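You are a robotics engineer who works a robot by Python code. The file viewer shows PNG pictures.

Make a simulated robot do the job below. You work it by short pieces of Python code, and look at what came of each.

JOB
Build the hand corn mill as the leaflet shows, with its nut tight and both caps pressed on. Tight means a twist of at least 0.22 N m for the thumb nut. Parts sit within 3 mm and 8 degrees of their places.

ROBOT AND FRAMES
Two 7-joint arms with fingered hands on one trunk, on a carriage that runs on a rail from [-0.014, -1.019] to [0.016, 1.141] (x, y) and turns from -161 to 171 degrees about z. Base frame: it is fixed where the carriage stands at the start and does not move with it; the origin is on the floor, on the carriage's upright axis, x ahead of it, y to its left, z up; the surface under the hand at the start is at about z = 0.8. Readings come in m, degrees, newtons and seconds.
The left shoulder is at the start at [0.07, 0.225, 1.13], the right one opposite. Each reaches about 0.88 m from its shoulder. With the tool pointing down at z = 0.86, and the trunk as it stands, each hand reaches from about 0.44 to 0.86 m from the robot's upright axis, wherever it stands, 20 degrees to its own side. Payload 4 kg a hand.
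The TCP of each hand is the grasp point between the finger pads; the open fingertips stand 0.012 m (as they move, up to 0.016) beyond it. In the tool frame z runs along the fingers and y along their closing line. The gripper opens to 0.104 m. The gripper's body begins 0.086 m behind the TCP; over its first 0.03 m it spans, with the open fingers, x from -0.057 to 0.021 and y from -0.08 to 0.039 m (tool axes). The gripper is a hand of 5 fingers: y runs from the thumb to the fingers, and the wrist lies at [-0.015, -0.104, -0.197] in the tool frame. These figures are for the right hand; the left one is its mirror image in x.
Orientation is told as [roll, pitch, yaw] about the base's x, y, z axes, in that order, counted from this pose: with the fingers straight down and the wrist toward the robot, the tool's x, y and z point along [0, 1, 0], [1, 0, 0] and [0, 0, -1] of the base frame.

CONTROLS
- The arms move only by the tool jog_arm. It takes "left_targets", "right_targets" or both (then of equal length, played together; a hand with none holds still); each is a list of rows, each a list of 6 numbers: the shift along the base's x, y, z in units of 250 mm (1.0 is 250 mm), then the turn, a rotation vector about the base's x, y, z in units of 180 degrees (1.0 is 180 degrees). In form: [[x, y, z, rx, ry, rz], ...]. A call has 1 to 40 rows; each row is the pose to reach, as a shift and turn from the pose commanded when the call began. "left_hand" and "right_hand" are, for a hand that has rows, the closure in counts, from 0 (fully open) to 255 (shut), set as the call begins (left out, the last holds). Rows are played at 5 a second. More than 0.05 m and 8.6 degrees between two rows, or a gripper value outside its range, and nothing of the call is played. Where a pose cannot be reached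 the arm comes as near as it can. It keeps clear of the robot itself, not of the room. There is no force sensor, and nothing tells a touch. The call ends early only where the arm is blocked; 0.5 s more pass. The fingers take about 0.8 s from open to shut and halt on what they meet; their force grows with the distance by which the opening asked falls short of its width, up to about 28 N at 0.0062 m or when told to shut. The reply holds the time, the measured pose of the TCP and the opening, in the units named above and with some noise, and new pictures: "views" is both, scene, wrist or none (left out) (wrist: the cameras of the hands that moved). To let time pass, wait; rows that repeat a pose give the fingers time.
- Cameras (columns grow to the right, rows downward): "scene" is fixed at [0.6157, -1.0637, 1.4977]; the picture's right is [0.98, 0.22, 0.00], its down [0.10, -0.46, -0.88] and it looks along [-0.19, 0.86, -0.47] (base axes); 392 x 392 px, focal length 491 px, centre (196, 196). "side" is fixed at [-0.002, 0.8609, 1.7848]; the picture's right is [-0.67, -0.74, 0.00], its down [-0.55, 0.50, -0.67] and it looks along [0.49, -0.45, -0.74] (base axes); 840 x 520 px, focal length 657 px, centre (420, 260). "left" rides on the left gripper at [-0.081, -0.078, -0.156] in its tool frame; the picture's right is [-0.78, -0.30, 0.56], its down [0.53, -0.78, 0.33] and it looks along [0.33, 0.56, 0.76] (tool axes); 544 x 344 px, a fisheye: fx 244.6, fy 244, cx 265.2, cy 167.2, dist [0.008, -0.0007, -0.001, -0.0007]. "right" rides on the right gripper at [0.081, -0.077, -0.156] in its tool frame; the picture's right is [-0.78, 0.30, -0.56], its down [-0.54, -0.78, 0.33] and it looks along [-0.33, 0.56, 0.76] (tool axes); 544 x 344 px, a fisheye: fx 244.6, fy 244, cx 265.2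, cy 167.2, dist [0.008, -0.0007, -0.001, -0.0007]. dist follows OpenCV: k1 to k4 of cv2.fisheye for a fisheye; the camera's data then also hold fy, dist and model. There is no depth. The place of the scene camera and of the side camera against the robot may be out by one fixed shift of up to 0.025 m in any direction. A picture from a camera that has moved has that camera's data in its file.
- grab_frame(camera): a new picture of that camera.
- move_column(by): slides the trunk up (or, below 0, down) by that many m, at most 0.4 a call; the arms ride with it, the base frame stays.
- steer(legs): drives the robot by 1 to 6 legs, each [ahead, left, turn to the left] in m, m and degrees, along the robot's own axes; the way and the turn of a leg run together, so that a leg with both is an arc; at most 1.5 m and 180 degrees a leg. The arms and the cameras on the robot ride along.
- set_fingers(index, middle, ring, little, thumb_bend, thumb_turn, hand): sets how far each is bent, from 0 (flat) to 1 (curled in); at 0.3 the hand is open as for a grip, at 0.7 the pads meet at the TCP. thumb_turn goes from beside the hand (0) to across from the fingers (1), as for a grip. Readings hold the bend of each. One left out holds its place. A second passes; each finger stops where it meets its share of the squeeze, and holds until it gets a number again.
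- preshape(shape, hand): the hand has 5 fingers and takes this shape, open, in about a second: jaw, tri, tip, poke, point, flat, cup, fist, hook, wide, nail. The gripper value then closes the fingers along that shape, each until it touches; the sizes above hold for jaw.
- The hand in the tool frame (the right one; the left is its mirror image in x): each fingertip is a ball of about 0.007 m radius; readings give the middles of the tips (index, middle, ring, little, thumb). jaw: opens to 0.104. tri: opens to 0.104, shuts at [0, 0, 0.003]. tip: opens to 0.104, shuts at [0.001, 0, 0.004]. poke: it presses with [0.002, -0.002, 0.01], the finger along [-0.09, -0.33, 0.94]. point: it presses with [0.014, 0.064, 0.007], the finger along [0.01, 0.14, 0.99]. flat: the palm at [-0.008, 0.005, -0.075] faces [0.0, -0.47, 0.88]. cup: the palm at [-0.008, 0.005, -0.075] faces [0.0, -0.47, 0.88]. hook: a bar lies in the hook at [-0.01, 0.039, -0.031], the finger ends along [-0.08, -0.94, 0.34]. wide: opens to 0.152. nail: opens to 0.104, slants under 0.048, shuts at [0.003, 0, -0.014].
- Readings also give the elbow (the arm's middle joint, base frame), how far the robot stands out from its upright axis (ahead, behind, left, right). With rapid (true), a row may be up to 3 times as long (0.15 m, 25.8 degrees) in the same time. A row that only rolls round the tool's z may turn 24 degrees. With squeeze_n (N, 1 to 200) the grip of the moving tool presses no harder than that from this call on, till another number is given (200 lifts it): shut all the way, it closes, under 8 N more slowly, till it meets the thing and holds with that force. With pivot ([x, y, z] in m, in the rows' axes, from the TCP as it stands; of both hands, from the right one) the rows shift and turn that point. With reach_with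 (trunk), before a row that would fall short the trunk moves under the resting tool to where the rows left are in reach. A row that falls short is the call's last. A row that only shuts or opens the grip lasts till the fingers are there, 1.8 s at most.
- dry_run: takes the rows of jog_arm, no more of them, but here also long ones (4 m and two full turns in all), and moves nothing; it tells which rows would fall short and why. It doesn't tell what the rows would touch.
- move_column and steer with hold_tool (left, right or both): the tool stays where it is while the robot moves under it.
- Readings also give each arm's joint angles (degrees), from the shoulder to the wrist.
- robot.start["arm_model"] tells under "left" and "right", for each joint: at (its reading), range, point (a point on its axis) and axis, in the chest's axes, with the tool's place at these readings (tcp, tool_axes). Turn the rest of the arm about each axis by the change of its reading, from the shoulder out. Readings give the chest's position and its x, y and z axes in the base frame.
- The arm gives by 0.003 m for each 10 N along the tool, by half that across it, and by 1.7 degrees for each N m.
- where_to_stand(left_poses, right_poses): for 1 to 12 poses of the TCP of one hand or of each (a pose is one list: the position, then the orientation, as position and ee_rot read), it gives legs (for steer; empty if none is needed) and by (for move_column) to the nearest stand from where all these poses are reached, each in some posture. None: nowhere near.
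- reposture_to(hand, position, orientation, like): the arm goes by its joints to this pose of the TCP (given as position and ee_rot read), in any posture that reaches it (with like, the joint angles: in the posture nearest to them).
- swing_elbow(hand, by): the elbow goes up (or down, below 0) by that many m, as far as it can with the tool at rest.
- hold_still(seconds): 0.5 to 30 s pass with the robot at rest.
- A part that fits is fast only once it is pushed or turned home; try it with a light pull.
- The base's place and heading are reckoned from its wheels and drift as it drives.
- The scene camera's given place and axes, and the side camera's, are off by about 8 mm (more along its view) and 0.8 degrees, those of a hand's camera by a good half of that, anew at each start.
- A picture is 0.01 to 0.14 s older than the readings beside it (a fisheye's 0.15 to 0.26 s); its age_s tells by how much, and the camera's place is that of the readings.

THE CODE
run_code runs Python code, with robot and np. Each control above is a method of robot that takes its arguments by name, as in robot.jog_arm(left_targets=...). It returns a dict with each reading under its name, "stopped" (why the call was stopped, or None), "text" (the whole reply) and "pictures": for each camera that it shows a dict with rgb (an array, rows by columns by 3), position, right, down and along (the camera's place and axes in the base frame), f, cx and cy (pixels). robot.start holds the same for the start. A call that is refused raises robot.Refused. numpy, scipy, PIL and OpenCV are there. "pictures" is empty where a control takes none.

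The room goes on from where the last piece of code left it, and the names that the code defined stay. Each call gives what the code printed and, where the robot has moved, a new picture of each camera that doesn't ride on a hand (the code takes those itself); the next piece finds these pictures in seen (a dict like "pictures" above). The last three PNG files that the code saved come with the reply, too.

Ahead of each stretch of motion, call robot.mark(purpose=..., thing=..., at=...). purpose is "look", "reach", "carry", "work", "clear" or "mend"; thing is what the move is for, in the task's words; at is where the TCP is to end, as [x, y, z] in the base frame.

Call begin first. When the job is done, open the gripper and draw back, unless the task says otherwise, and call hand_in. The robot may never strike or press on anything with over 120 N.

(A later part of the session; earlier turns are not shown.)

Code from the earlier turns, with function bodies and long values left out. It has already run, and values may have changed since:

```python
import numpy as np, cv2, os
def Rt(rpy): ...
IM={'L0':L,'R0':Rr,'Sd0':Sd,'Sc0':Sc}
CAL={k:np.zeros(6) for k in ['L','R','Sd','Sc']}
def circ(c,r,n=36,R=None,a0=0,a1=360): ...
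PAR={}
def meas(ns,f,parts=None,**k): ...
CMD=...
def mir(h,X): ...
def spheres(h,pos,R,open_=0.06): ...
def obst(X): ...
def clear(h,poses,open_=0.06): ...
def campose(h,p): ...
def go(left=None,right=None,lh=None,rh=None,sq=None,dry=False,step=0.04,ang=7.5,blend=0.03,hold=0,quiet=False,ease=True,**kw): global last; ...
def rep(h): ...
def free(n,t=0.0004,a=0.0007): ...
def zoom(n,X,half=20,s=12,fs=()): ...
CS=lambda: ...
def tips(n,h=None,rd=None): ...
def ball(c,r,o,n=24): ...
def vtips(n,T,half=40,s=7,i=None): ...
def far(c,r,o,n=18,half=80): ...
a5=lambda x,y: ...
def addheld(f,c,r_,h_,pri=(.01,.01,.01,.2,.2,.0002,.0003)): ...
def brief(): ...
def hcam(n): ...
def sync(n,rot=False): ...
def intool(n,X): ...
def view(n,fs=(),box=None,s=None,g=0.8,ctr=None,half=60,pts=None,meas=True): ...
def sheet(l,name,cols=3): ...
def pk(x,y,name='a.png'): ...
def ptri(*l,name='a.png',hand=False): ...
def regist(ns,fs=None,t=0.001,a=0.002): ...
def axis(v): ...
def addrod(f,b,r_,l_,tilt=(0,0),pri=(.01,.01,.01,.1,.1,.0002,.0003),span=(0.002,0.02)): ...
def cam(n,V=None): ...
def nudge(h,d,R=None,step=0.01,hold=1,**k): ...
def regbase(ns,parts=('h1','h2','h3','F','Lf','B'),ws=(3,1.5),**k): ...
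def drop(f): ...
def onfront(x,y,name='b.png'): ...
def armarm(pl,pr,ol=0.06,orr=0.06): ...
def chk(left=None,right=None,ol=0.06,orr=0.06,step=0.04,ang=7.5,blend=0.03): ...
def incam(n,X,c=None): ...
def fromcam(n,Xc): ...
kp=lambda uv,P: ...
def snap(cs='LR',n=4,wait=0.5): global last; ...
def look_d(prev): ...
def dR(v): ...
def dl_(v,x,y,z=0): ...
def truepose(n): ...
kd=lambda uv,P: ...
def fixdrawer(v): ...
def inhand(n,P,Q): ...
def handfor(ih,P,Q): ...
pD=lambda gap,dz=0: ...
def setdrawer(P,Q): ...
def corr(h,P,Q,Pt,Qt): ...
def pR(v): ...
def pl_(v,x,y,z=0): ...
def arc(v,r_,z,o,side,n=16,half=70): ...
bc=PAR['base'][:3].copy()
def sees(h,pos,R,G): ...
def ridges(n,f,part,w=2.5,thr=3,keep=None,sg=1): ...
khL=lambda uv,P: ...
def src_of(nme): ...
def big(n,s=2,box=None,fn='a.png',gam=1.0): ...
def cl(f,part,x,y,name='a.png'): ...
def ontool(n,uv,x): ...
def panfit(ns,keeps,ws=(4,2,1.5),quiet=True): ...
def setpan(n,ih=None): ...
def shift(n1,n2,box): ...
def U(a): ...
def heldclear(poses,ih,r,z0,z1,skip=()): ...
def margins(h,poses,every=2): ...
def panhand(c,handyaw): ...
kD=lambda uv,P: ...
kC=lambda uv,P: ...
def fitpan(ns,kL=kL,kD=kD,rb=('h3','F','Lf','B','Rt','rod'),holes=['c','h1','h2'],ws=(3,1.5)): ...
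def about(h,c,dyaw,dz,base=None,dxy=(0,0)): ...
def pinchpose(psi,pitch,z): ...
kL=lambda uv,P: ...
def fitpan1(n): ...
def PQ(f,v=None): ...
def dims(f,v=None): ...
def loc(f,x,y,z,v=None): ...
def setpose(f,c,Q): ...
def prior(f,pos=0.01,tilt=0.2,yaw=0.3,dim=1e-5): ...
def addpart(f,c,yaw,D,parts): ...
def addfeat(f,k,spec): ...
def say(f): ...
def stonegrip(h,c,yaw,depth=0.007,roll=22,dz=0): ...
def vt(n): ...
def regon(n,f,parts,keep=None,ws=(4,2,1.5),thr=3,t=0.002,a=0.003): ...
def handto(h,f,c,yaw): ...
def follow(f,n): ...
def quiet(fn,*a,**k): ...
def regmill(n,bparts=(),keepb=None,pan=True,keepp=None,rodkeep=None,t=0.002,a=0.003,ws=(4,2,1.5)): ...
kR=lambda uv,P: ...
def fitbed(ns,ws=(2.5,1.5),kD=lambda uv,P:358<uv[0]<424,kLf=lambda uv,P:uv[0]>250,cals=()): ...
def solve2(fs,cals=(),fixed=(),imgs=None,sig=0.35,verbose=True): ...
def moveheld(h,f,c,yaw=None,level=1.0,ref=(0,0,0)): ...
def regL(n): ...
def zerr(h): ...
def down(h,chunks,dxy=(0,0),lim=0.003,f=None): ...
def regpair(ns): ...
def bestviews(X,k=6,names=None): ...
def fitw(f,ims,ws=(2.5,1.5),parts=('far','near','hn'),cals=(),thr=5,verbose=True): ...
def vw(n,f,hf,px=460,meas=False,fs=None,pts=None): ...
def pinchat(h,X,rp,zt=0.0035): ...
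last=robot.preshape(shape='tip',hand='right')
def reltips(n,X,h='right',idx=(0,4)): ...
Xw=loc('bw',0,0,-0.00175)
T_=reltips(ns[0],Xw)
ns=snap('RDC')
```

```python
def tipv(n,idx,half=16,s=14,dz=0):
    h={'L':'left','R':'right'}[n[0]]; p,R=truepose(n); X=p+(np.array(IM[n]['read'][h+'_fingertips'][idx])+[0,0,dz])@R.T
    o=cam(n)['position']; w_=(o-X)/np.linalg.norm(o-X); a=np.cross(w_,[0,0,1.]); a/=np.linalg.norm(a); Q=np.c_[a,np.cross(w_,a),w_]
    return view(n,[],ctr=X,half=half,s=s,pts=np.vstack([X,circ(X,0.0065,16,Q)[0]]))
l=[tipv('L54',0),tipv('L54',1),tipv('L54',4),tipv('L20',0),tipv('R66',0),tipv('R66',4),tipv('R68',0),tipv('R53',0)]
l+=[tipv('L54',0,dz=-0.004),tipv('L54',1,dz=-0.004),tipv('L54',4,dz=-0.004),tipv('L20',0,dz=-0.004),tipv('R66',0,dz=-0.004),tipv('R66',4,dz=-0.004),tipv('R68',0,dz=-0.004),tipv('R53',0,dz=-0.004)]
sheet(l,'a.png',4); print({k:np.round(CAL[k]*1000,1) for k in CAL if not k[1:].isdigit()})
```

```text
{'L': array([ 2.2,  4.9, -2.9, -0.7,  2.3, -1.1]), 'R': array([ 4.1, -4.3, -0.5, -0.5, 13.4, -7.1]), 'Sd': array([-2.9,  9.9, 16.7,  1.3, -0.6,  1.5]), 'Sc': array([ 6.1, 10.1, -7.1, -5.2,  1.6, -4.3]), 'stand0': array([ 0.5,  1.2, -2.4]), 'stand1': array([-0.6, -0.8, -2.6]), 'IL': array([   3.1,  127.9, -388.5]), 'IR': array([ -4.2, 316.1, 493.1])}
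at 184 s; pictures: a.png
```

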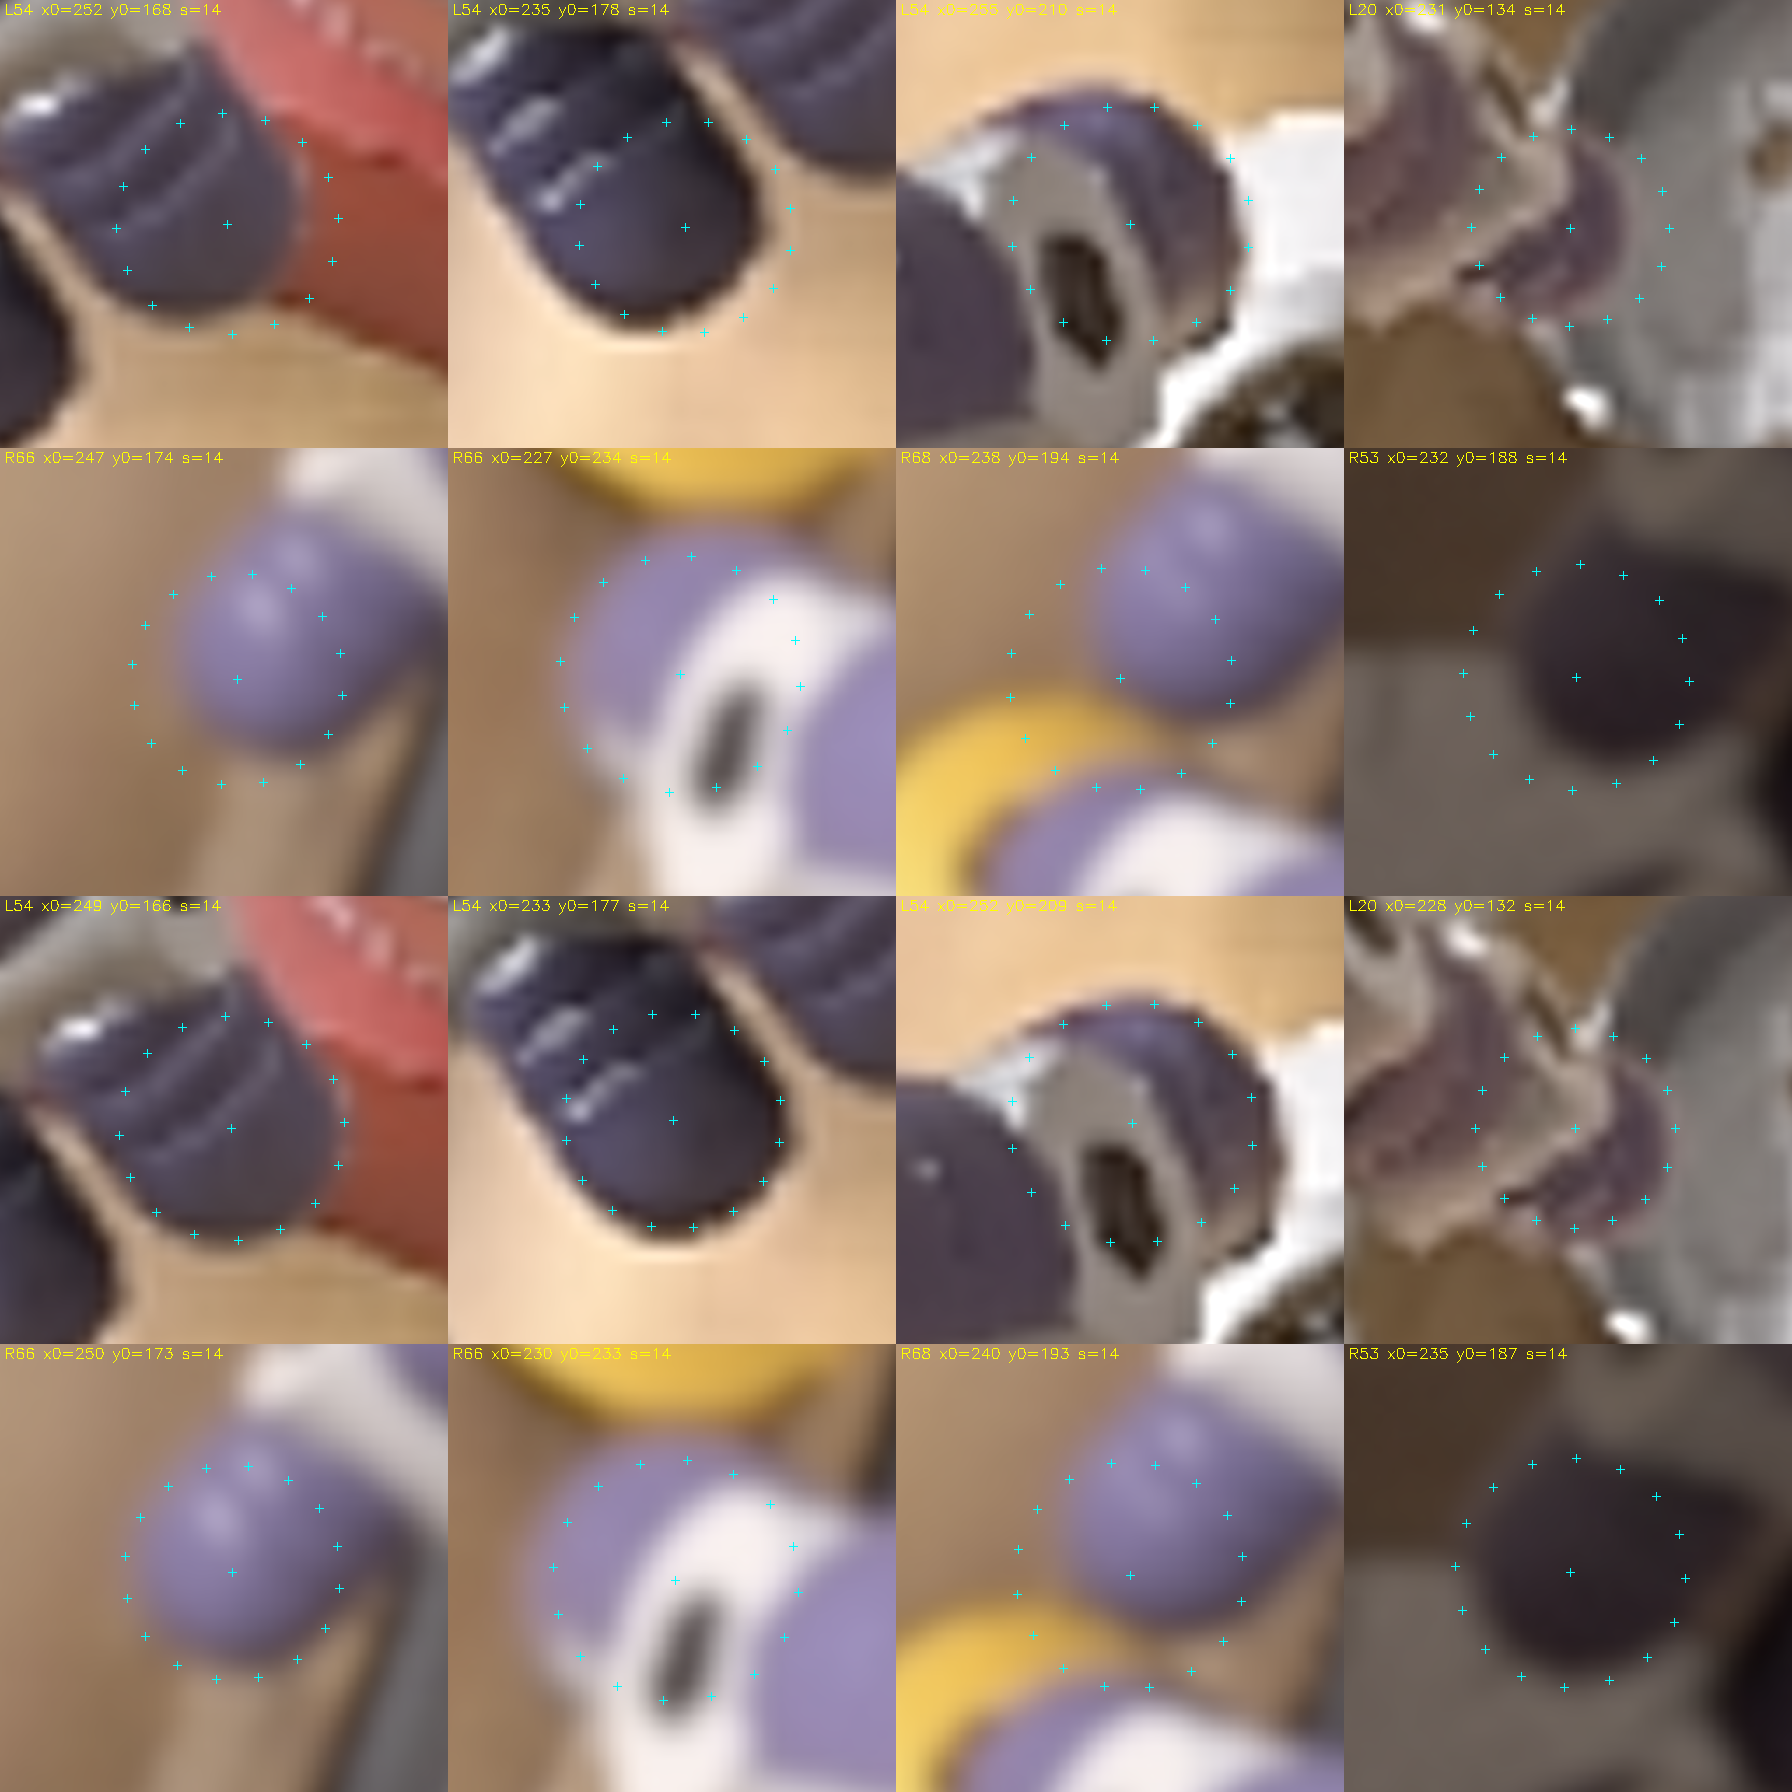

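```python
print(shift('Sd53','Sd68',(572,299,594,313)),shift('Sc53','Sc68',(188,187,201,199)))
robot.mark(purpose='mend',thing='brass washer',at=[0.3505,0.1436,0.819])
pW=CMD['right'][0]-np.array([0.002,0,0.022])
go(right=[(CMD['right'][0]+[-0.001,0,-0.004],None)],rh=155,hold=0)
go(right=[(pW+[0.0003,0,0.004],None),(pW+[0.0003,0,-0.004],None)],step=0.005,blend=0)
ns=snap('RDC'); print(last['right_fingertips'])
print('shift vs R67',shift('R67',ns[0],(238,202,268,228)))
sheet([view('R67',[],box=(209,172,299,262),s=9),view(ns[0],[],box=(209,172,299,262),s=9),view(ns[2],[],box=(175,172,217,214),s=20),view(ns[1],[],box=(551,275,611,335),s=14)],'a.png',2)
```

```text
(array([0.54, 0.81]), 0.865) (array([-0.51,  0.18]), 0.919)
t 185.1 right pos [0.3506, 0.1455, 0.8418] err mm [-0.9  1.9  1. ] rot [8.4, 0.0, -89.7] open 0.0282 q [84.4, 14.4, -126.1, 120.2, -108.0, 98.5, 25.5]
t 186.5 right pos [0.3503, 0.1457, 0.8201] err mm [-0.5  2.1  1.3] rot [8.5, -0.1, -89.7] open 0.0396 q [81.8, 13.4, -127.8, 117.4, -110.3, 97.2, 25.5]
R69 tcp from cam [0.3499 0.1462 0.8191] [  8.45   0.03 -89.73] minus cmd mm [-0.9  2.6  0.3]
[[0.0008, 0.0267, 0.0045], [-0.0096, -0.003, -0.0467], [-0.0255, -0.0068, -0.0549], [-0.0364, -0.0082, -0.0626], [0.0005, -0.0282, 0.0026]]
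shift vs R67 (array([5.58, 0.91]), 0.973)
at 187 s; pictures: scene, side, a.png
```

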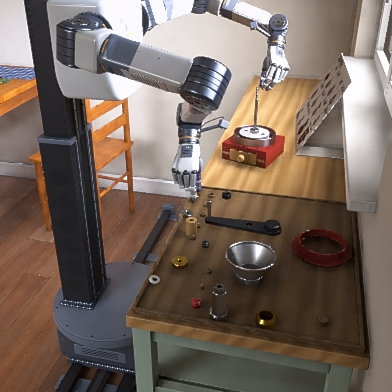

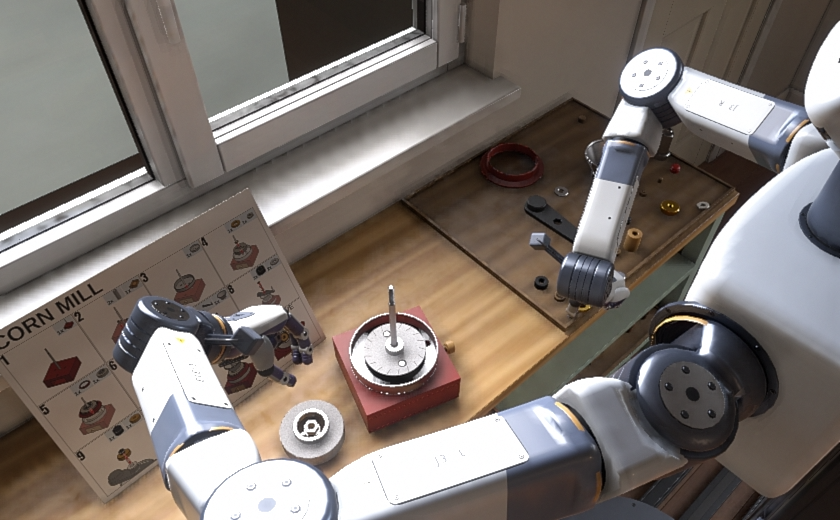

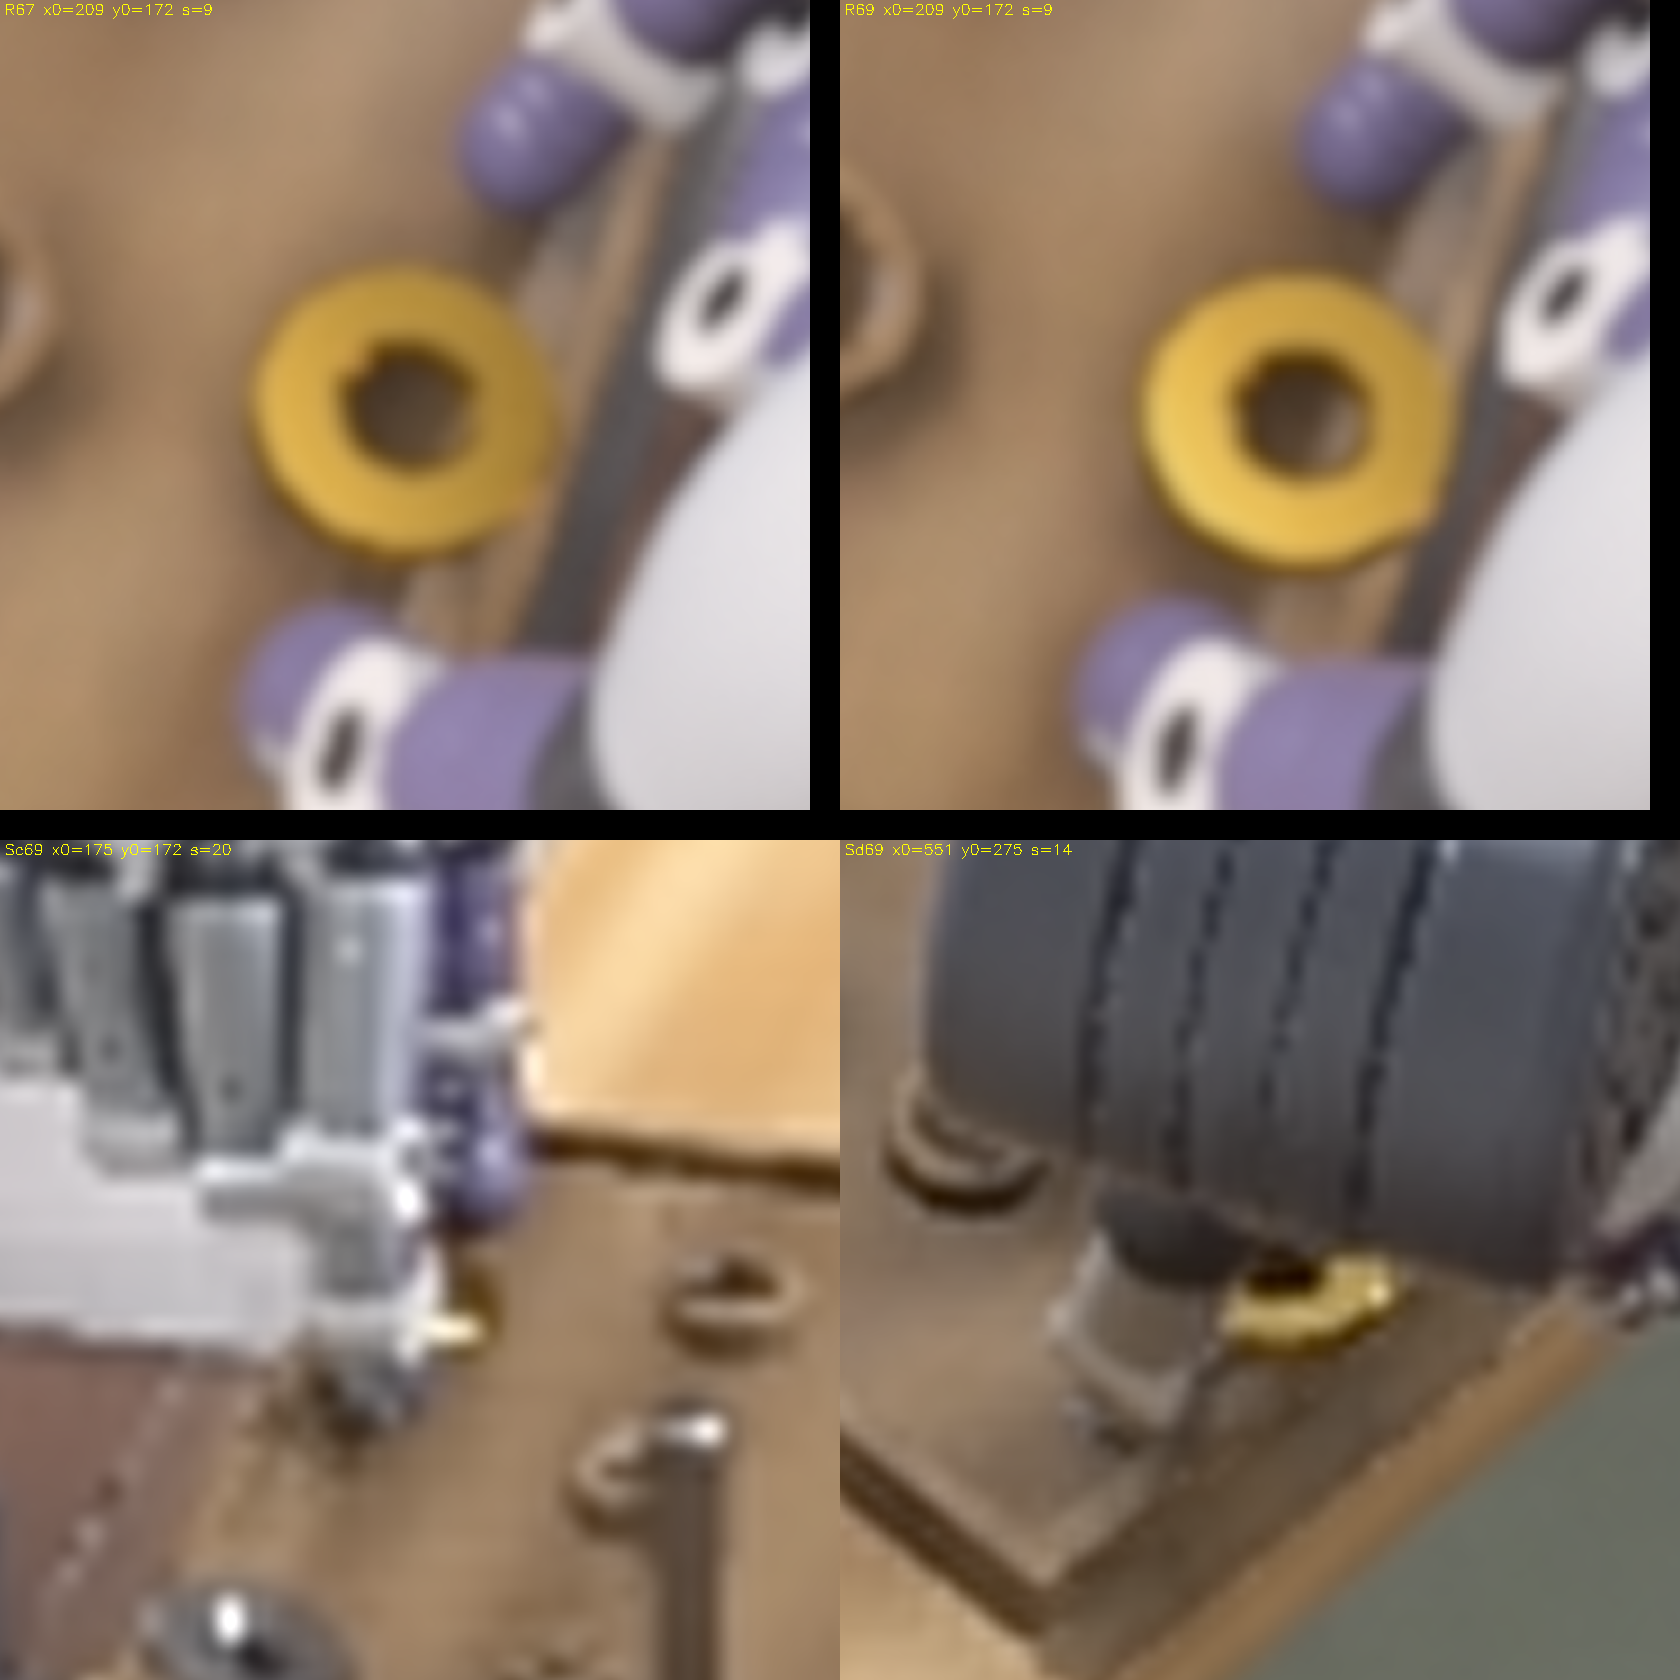

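```python
drop('bw'); PAR['bw'][:3]=[0.3495,0.1445,0.8198]; PAR['bw'][6]=0.0136; prior('bw',[0.003,0.003,0.001],0.08,1e-5,[0.0002,0.001,0.0002])
n='R69'; CAL[n]=np.r_[CMD['right'][0]-np.array([-0.0005,0.0,0.0])-truepose(n)[0],0,0,0]; free(n,0.002,0.002)
sheet([vw(n,'bw',45,840),vw('Sd68','bw',14,840),vw('Sc68','bw',10,840)],'b.png',2)
for w in (4,2,1.5):
    meas([n],'bw',['top','hole'],w=w,thr=4,keep=lambda uv,P:uv[1]<226); meas(['Sd68'],'bw',['far','near'],w=1.5); meas(['Sc68'],'bw',['far','near'],w=1.2,thr=3)
    solve2(['bw'],[n],verbose=w<2)
say('bw'); Xw=loc('bw',0,0,-0.00175); T_=reltips(n,Xw)
sheet([vw(n,'bw',45,840,pts=T_,meas=True),vw('Sd68','bw',14,840,meas=True),vw('Sc68','bw',10,840,meas=True),view('Sc69',['bw'],box=(175,172,217,214),s=20,pts=T_)],'a.png',2)
```

```text
calR69 [ 2.  -2.2 -2.  -0.1 -0.3  0.2] +- [0.6 0.8 1.4 2.  2.  2. ]
bw [350.  144.1 820.3  96.6 382.   -0. ] +- [ 0.2  0.3  0.3 19.1 21.   0. ]
{('R69', 'bw'): (22, 0.13), ('Sd68', 'bw'): (24, 0.2), ('Sc68', 'bw'): (22, 0.27)}
bw c [0.35   0.1441 0.8203] from rod mm [-124.2 -344.2] axis deg [21.3 -5.4] yaw -0.0 {'r': np.float64(13.3), 'ri': np.float64(6.5), 'h': np.float64(2.9)}
tips rel mm [[  4.2 -27.   -5.9]
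 [  3.4  27.9  -4.1]] cmd-true [-1.2 -0.4  1.7]
at 187 s; pictures: b.png, a.png
```

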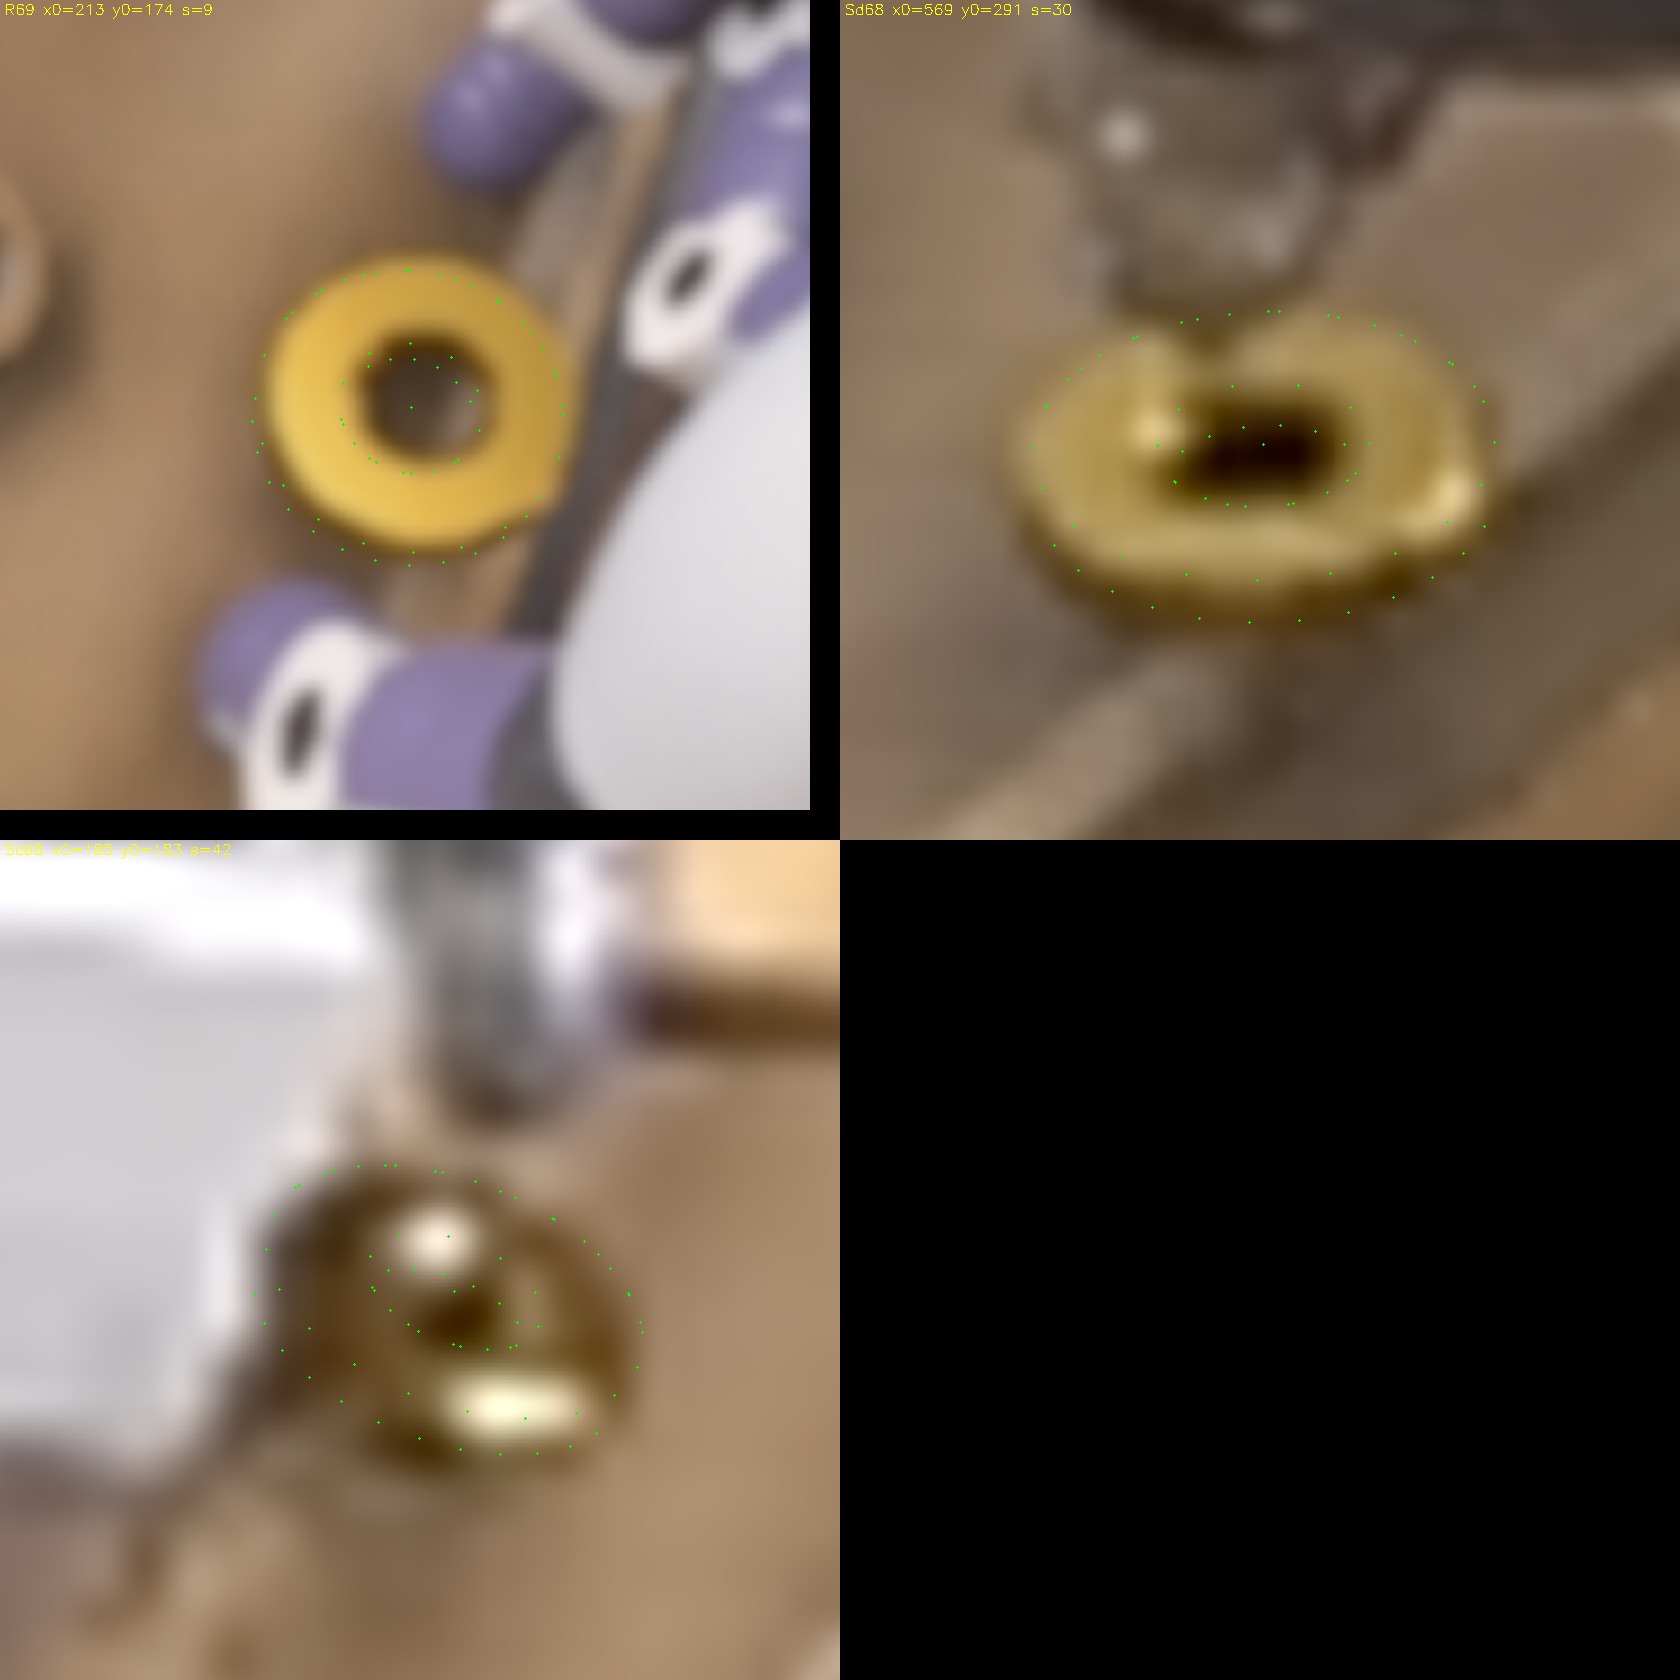

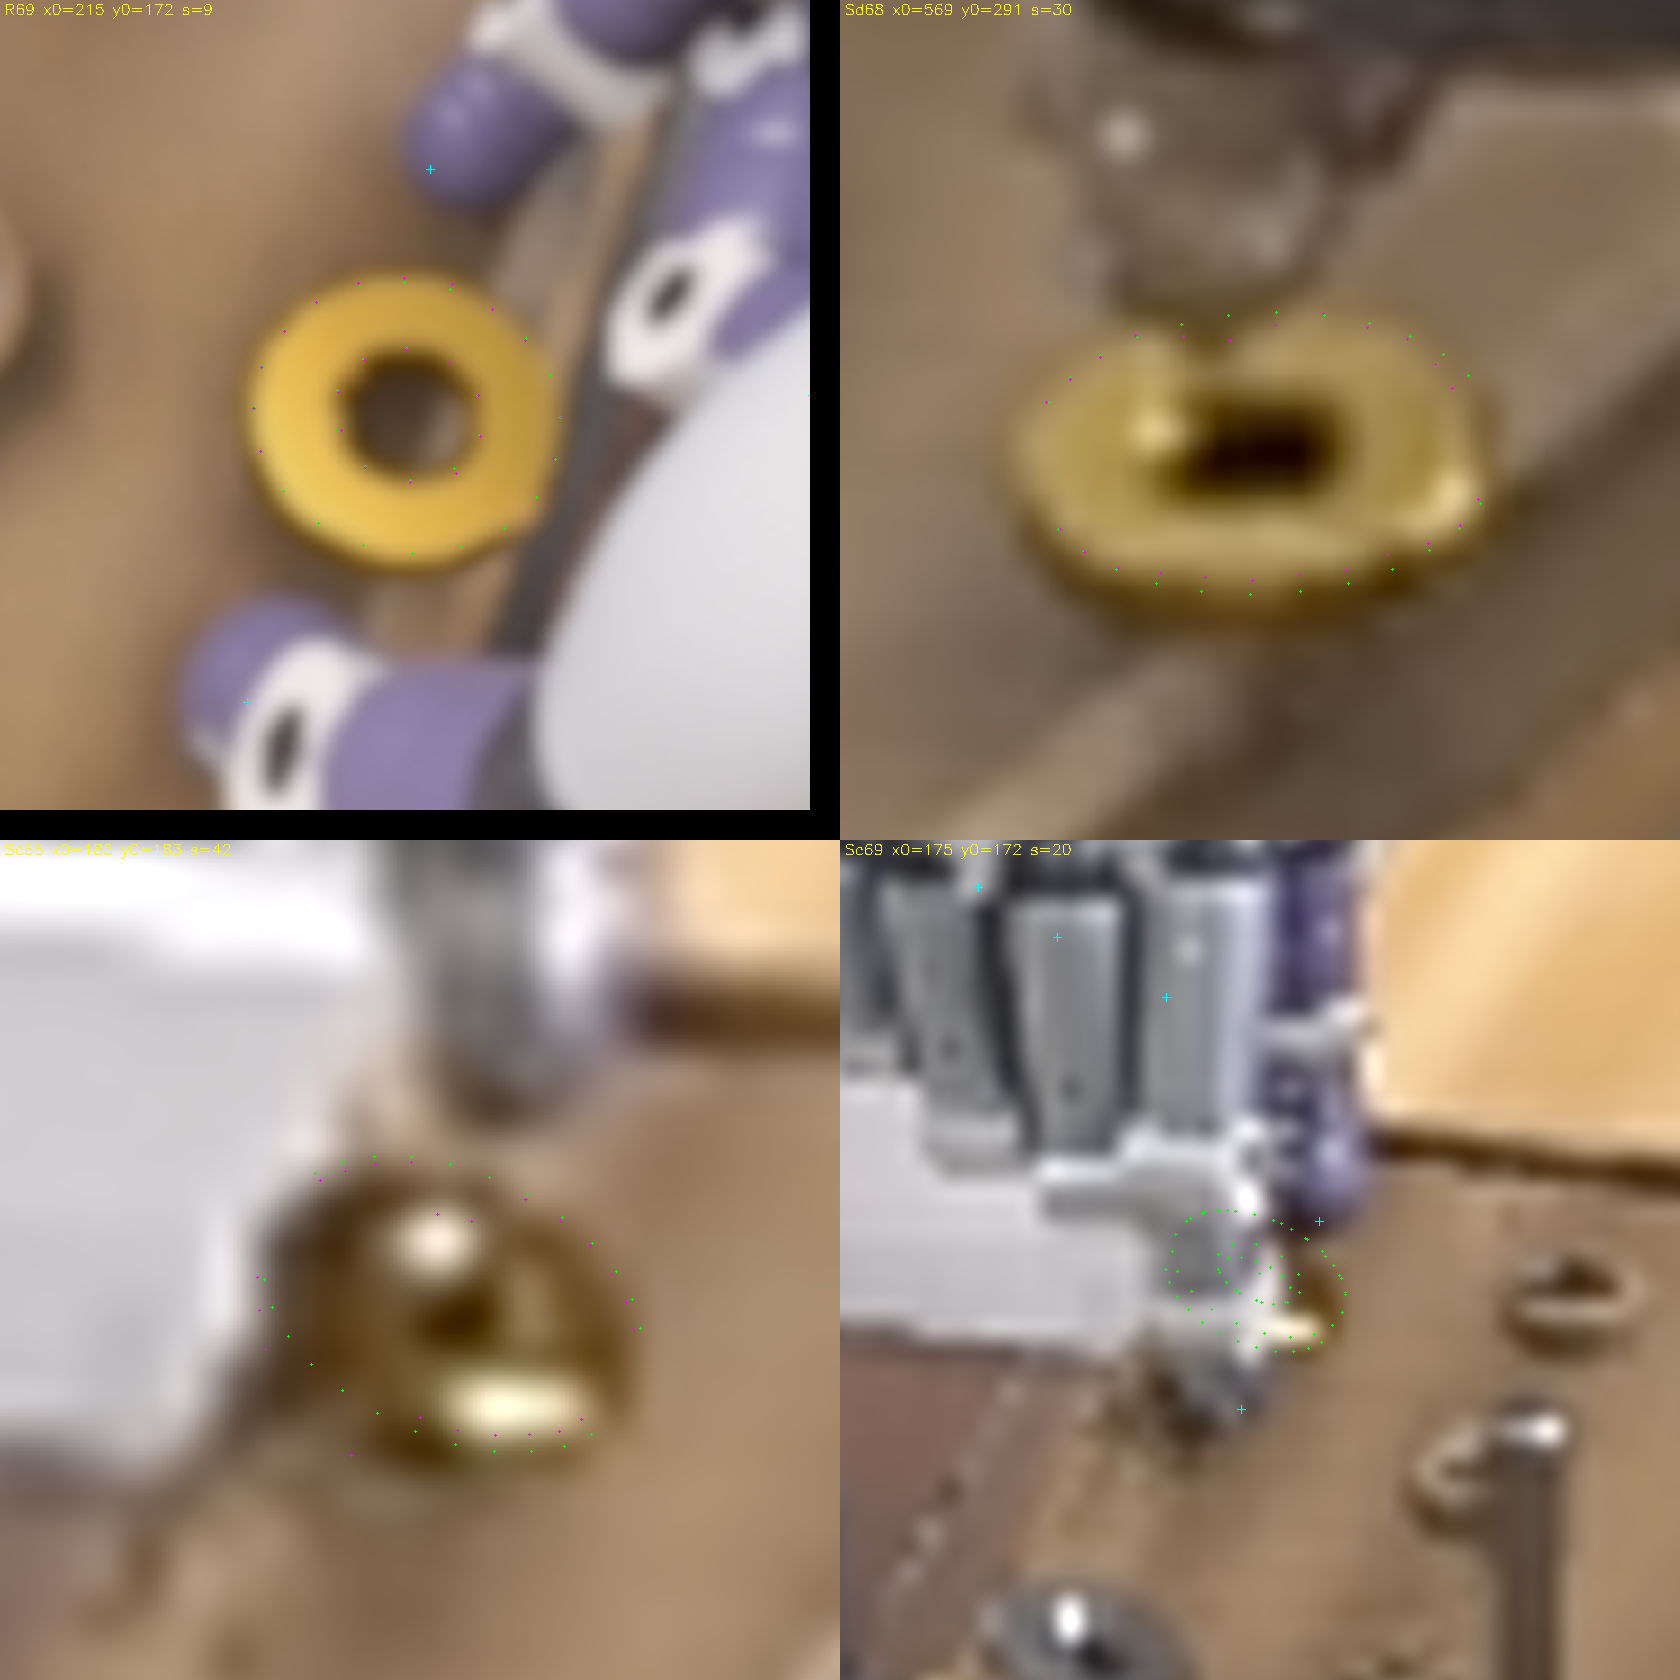

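```python
Rn=Rt([8,-2,-90]); pn=CMD['right'][0]+CMD['right'][1]@np.array([0,0,0.002])-Rn@np.array([0,0,0.002])+np.array([-0.0012,0.0003,-0.0008])
go(right=[(pn,Rn)],hold=0)
go(right=[(pn,Rn)],rh=192,sq=8,hold=2)
ns=snap('RDC'); print(last['right_fingertips'],last['right_opening'])
sheet([view('R69',[],box=(209,172,299,262),s=9),view(ns[0],[],box=(209,172,299,262),s=9),view(ns[2],[],box=(175,172,217,214),s=20),view(ns[1],[],box=(551,275,611,335),s=14)],'a.png',2)
```

```text
t 187.7 right pos [0.3491, 0.146, 0.8213] err mm [-0.5  2.   3.3] rot [8.6, -1.5, -89.7] open 0.0412 q [81.6, 12.4, -127.8, 116.7, -109.4, 98.4, 25.8]
t 189.2 right pos [0.3501, 0.147, 0.8202] err mm [0.5 3.  2.2] rot [8.5, -1.7, -89.7] open 0.0268 q [81.5, 12.3, -127.8, 116.6, -109.4, 98.5, 25.8]
R70 tcp from cam [0.3495 0.1461 0.8201] [  8.57  -1.68 -89.76] minus cmd mm [-0.1  2.1  2.1]
[[0.0007, 0.0169, 0.003], [-0.0081, -0.0033, -0.0545], [-0.0249, -0.0058, -0.0617], [-0.0366, -0.0072, -0.0683], [0.0007, -0.0205, 0.0031]] 0.0257
at 190 s; pictures: scene, side, a.png
```

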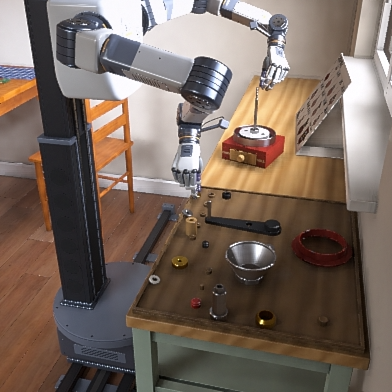

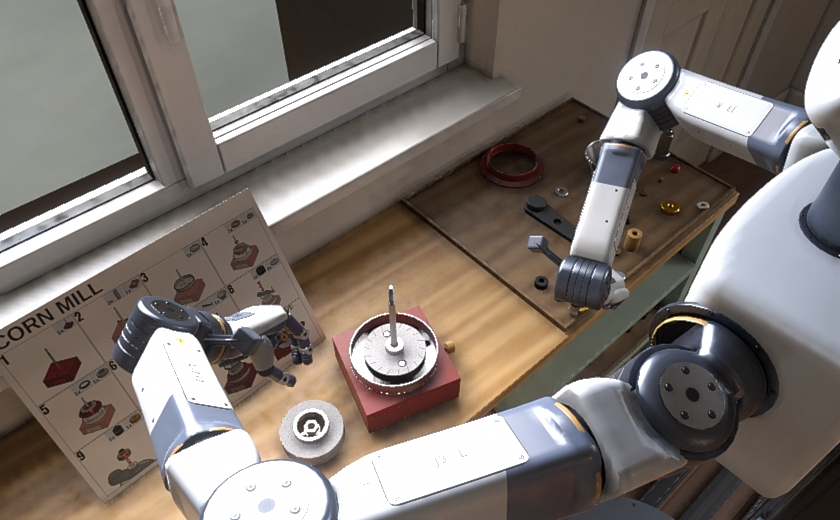

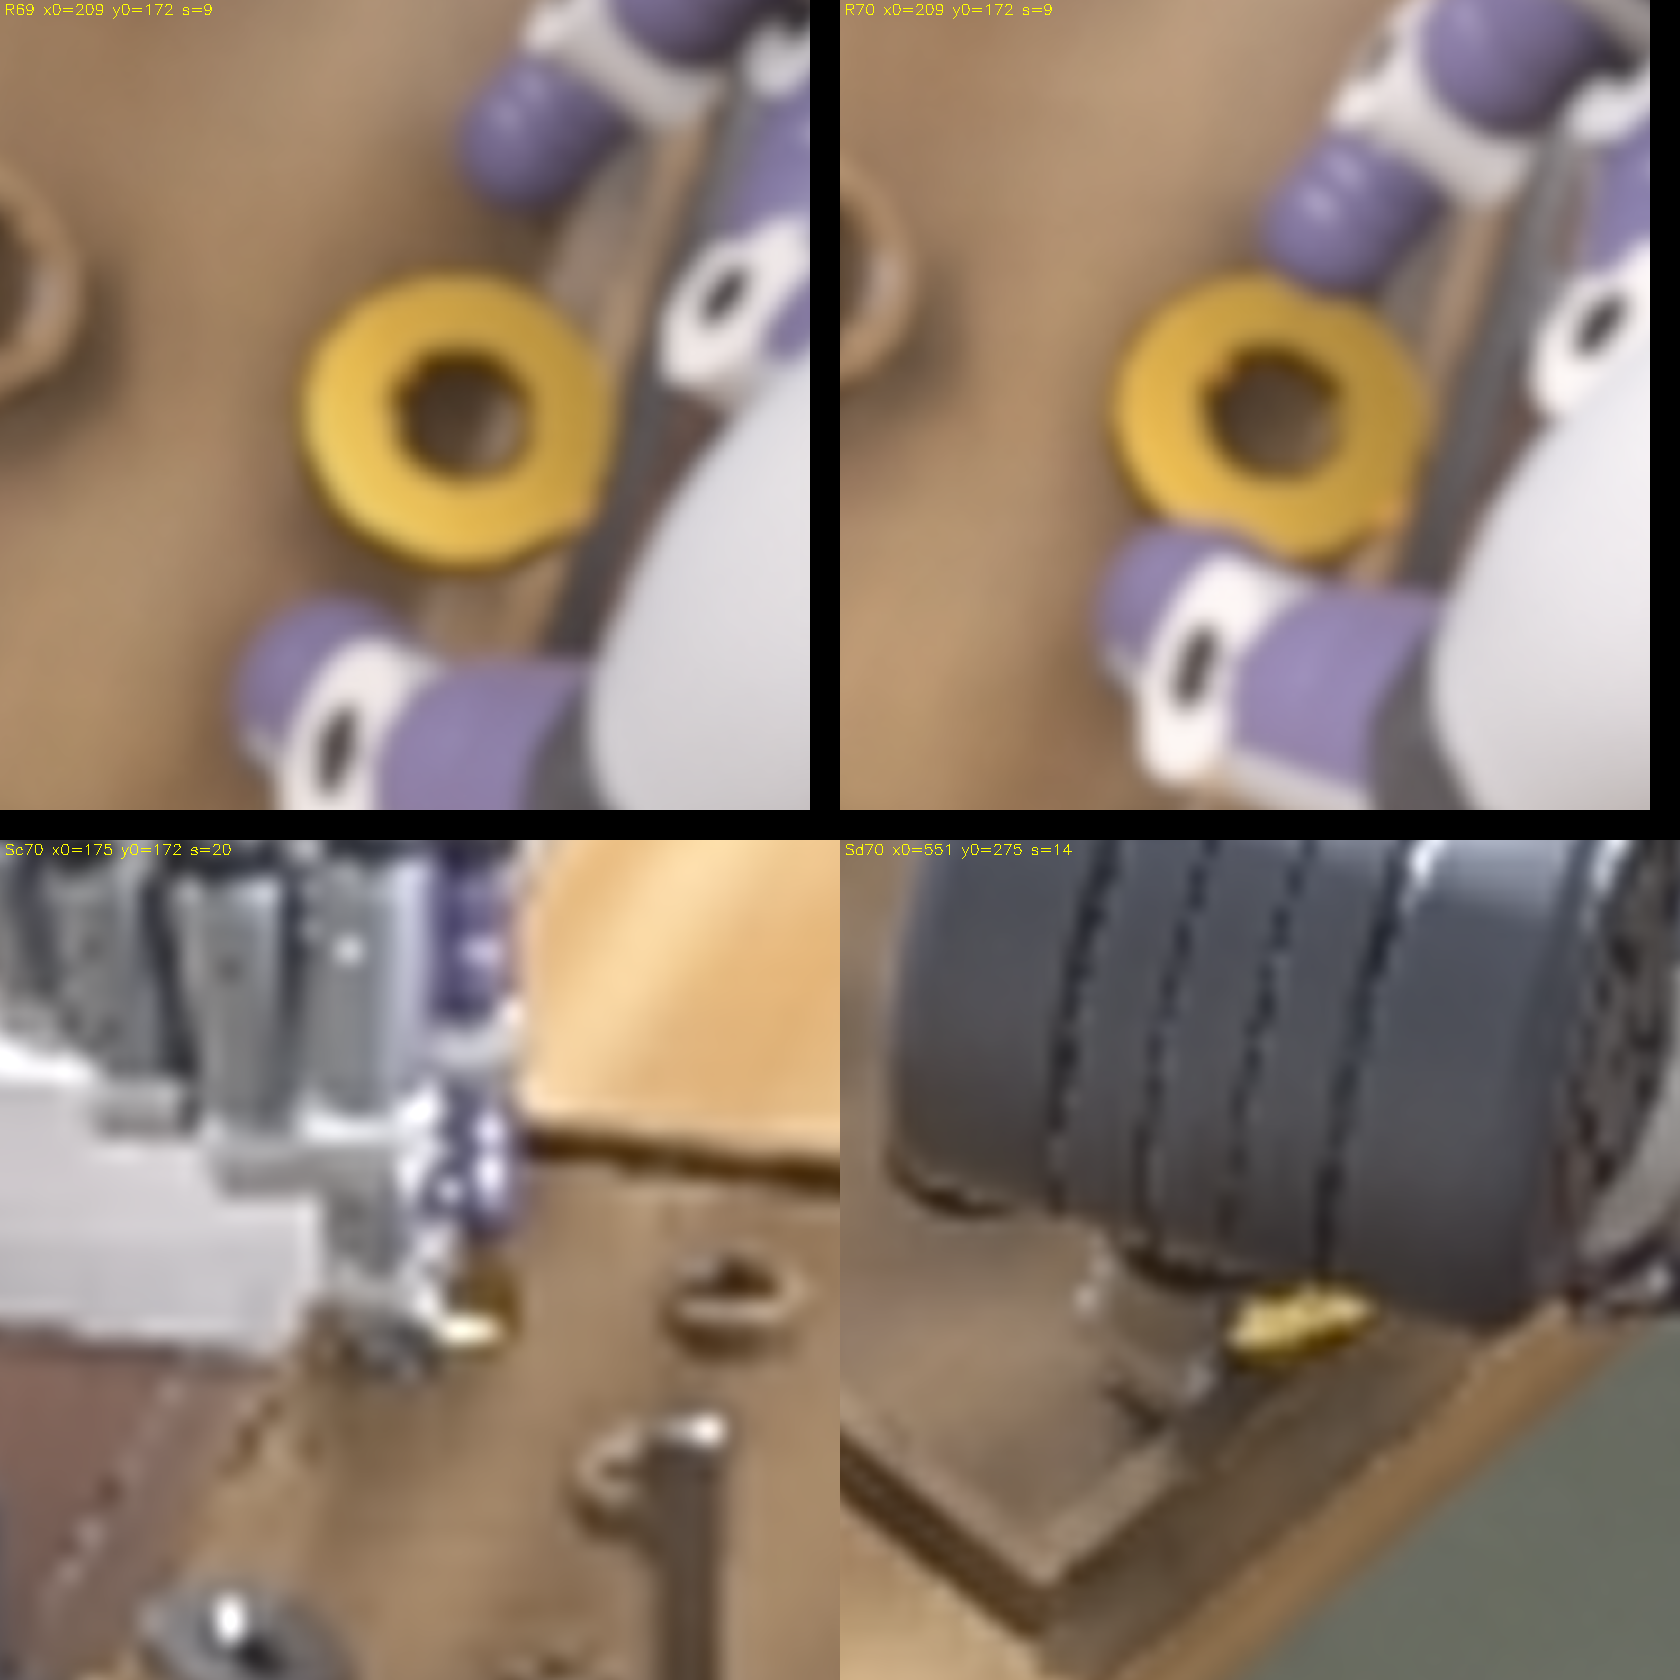

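```python
robot.mark(purpose='carry',thing='brass washer',at=[float(bc[0]),float(bc[1]),0.908])
nudge('right',[0.008,0,0.012],step=0.004,hold=0)
ns=snap('RDC'); print(last['right_fingertips'],last['right_opening'])
sheet([view('R70',[],box=(209,172,299,262),s=9),view(ns[0],[],box=(209,172,299,262),s=9),view(ns[2],[],box=(175,172,217,214),s=20),view(ns[1],[],box=(551,275,611,335),s=14)],'a.png',2)
```

```text
t 191.4 right pos [0.3579, 0.1445, 0.8296] err mm [ 0.3  0.5 -0.4] rot [8.5, -2.0, -89.7] open 0.0248 q [83.0, 12.9, -127.1, 116.7, -108.2, 98.9, 24.3]
R71 tcp from cam [0.3582 0.1444 0.8298] [  8.38  -1.91 -89.75] minus cmd mm [ 0.6  0.4 -0.2]
[[-0.0006, 0.0191, 0.0038], [-0.0092, -0.0038, -0.0461], [-0.0244, -0.0068, -0.0565], [-0.0363, -0.0075, -0.0627], [-0.0004, -0.0212, 0.0033]] 0.0248
at 192 s; pictures: scene, side, a.png
```

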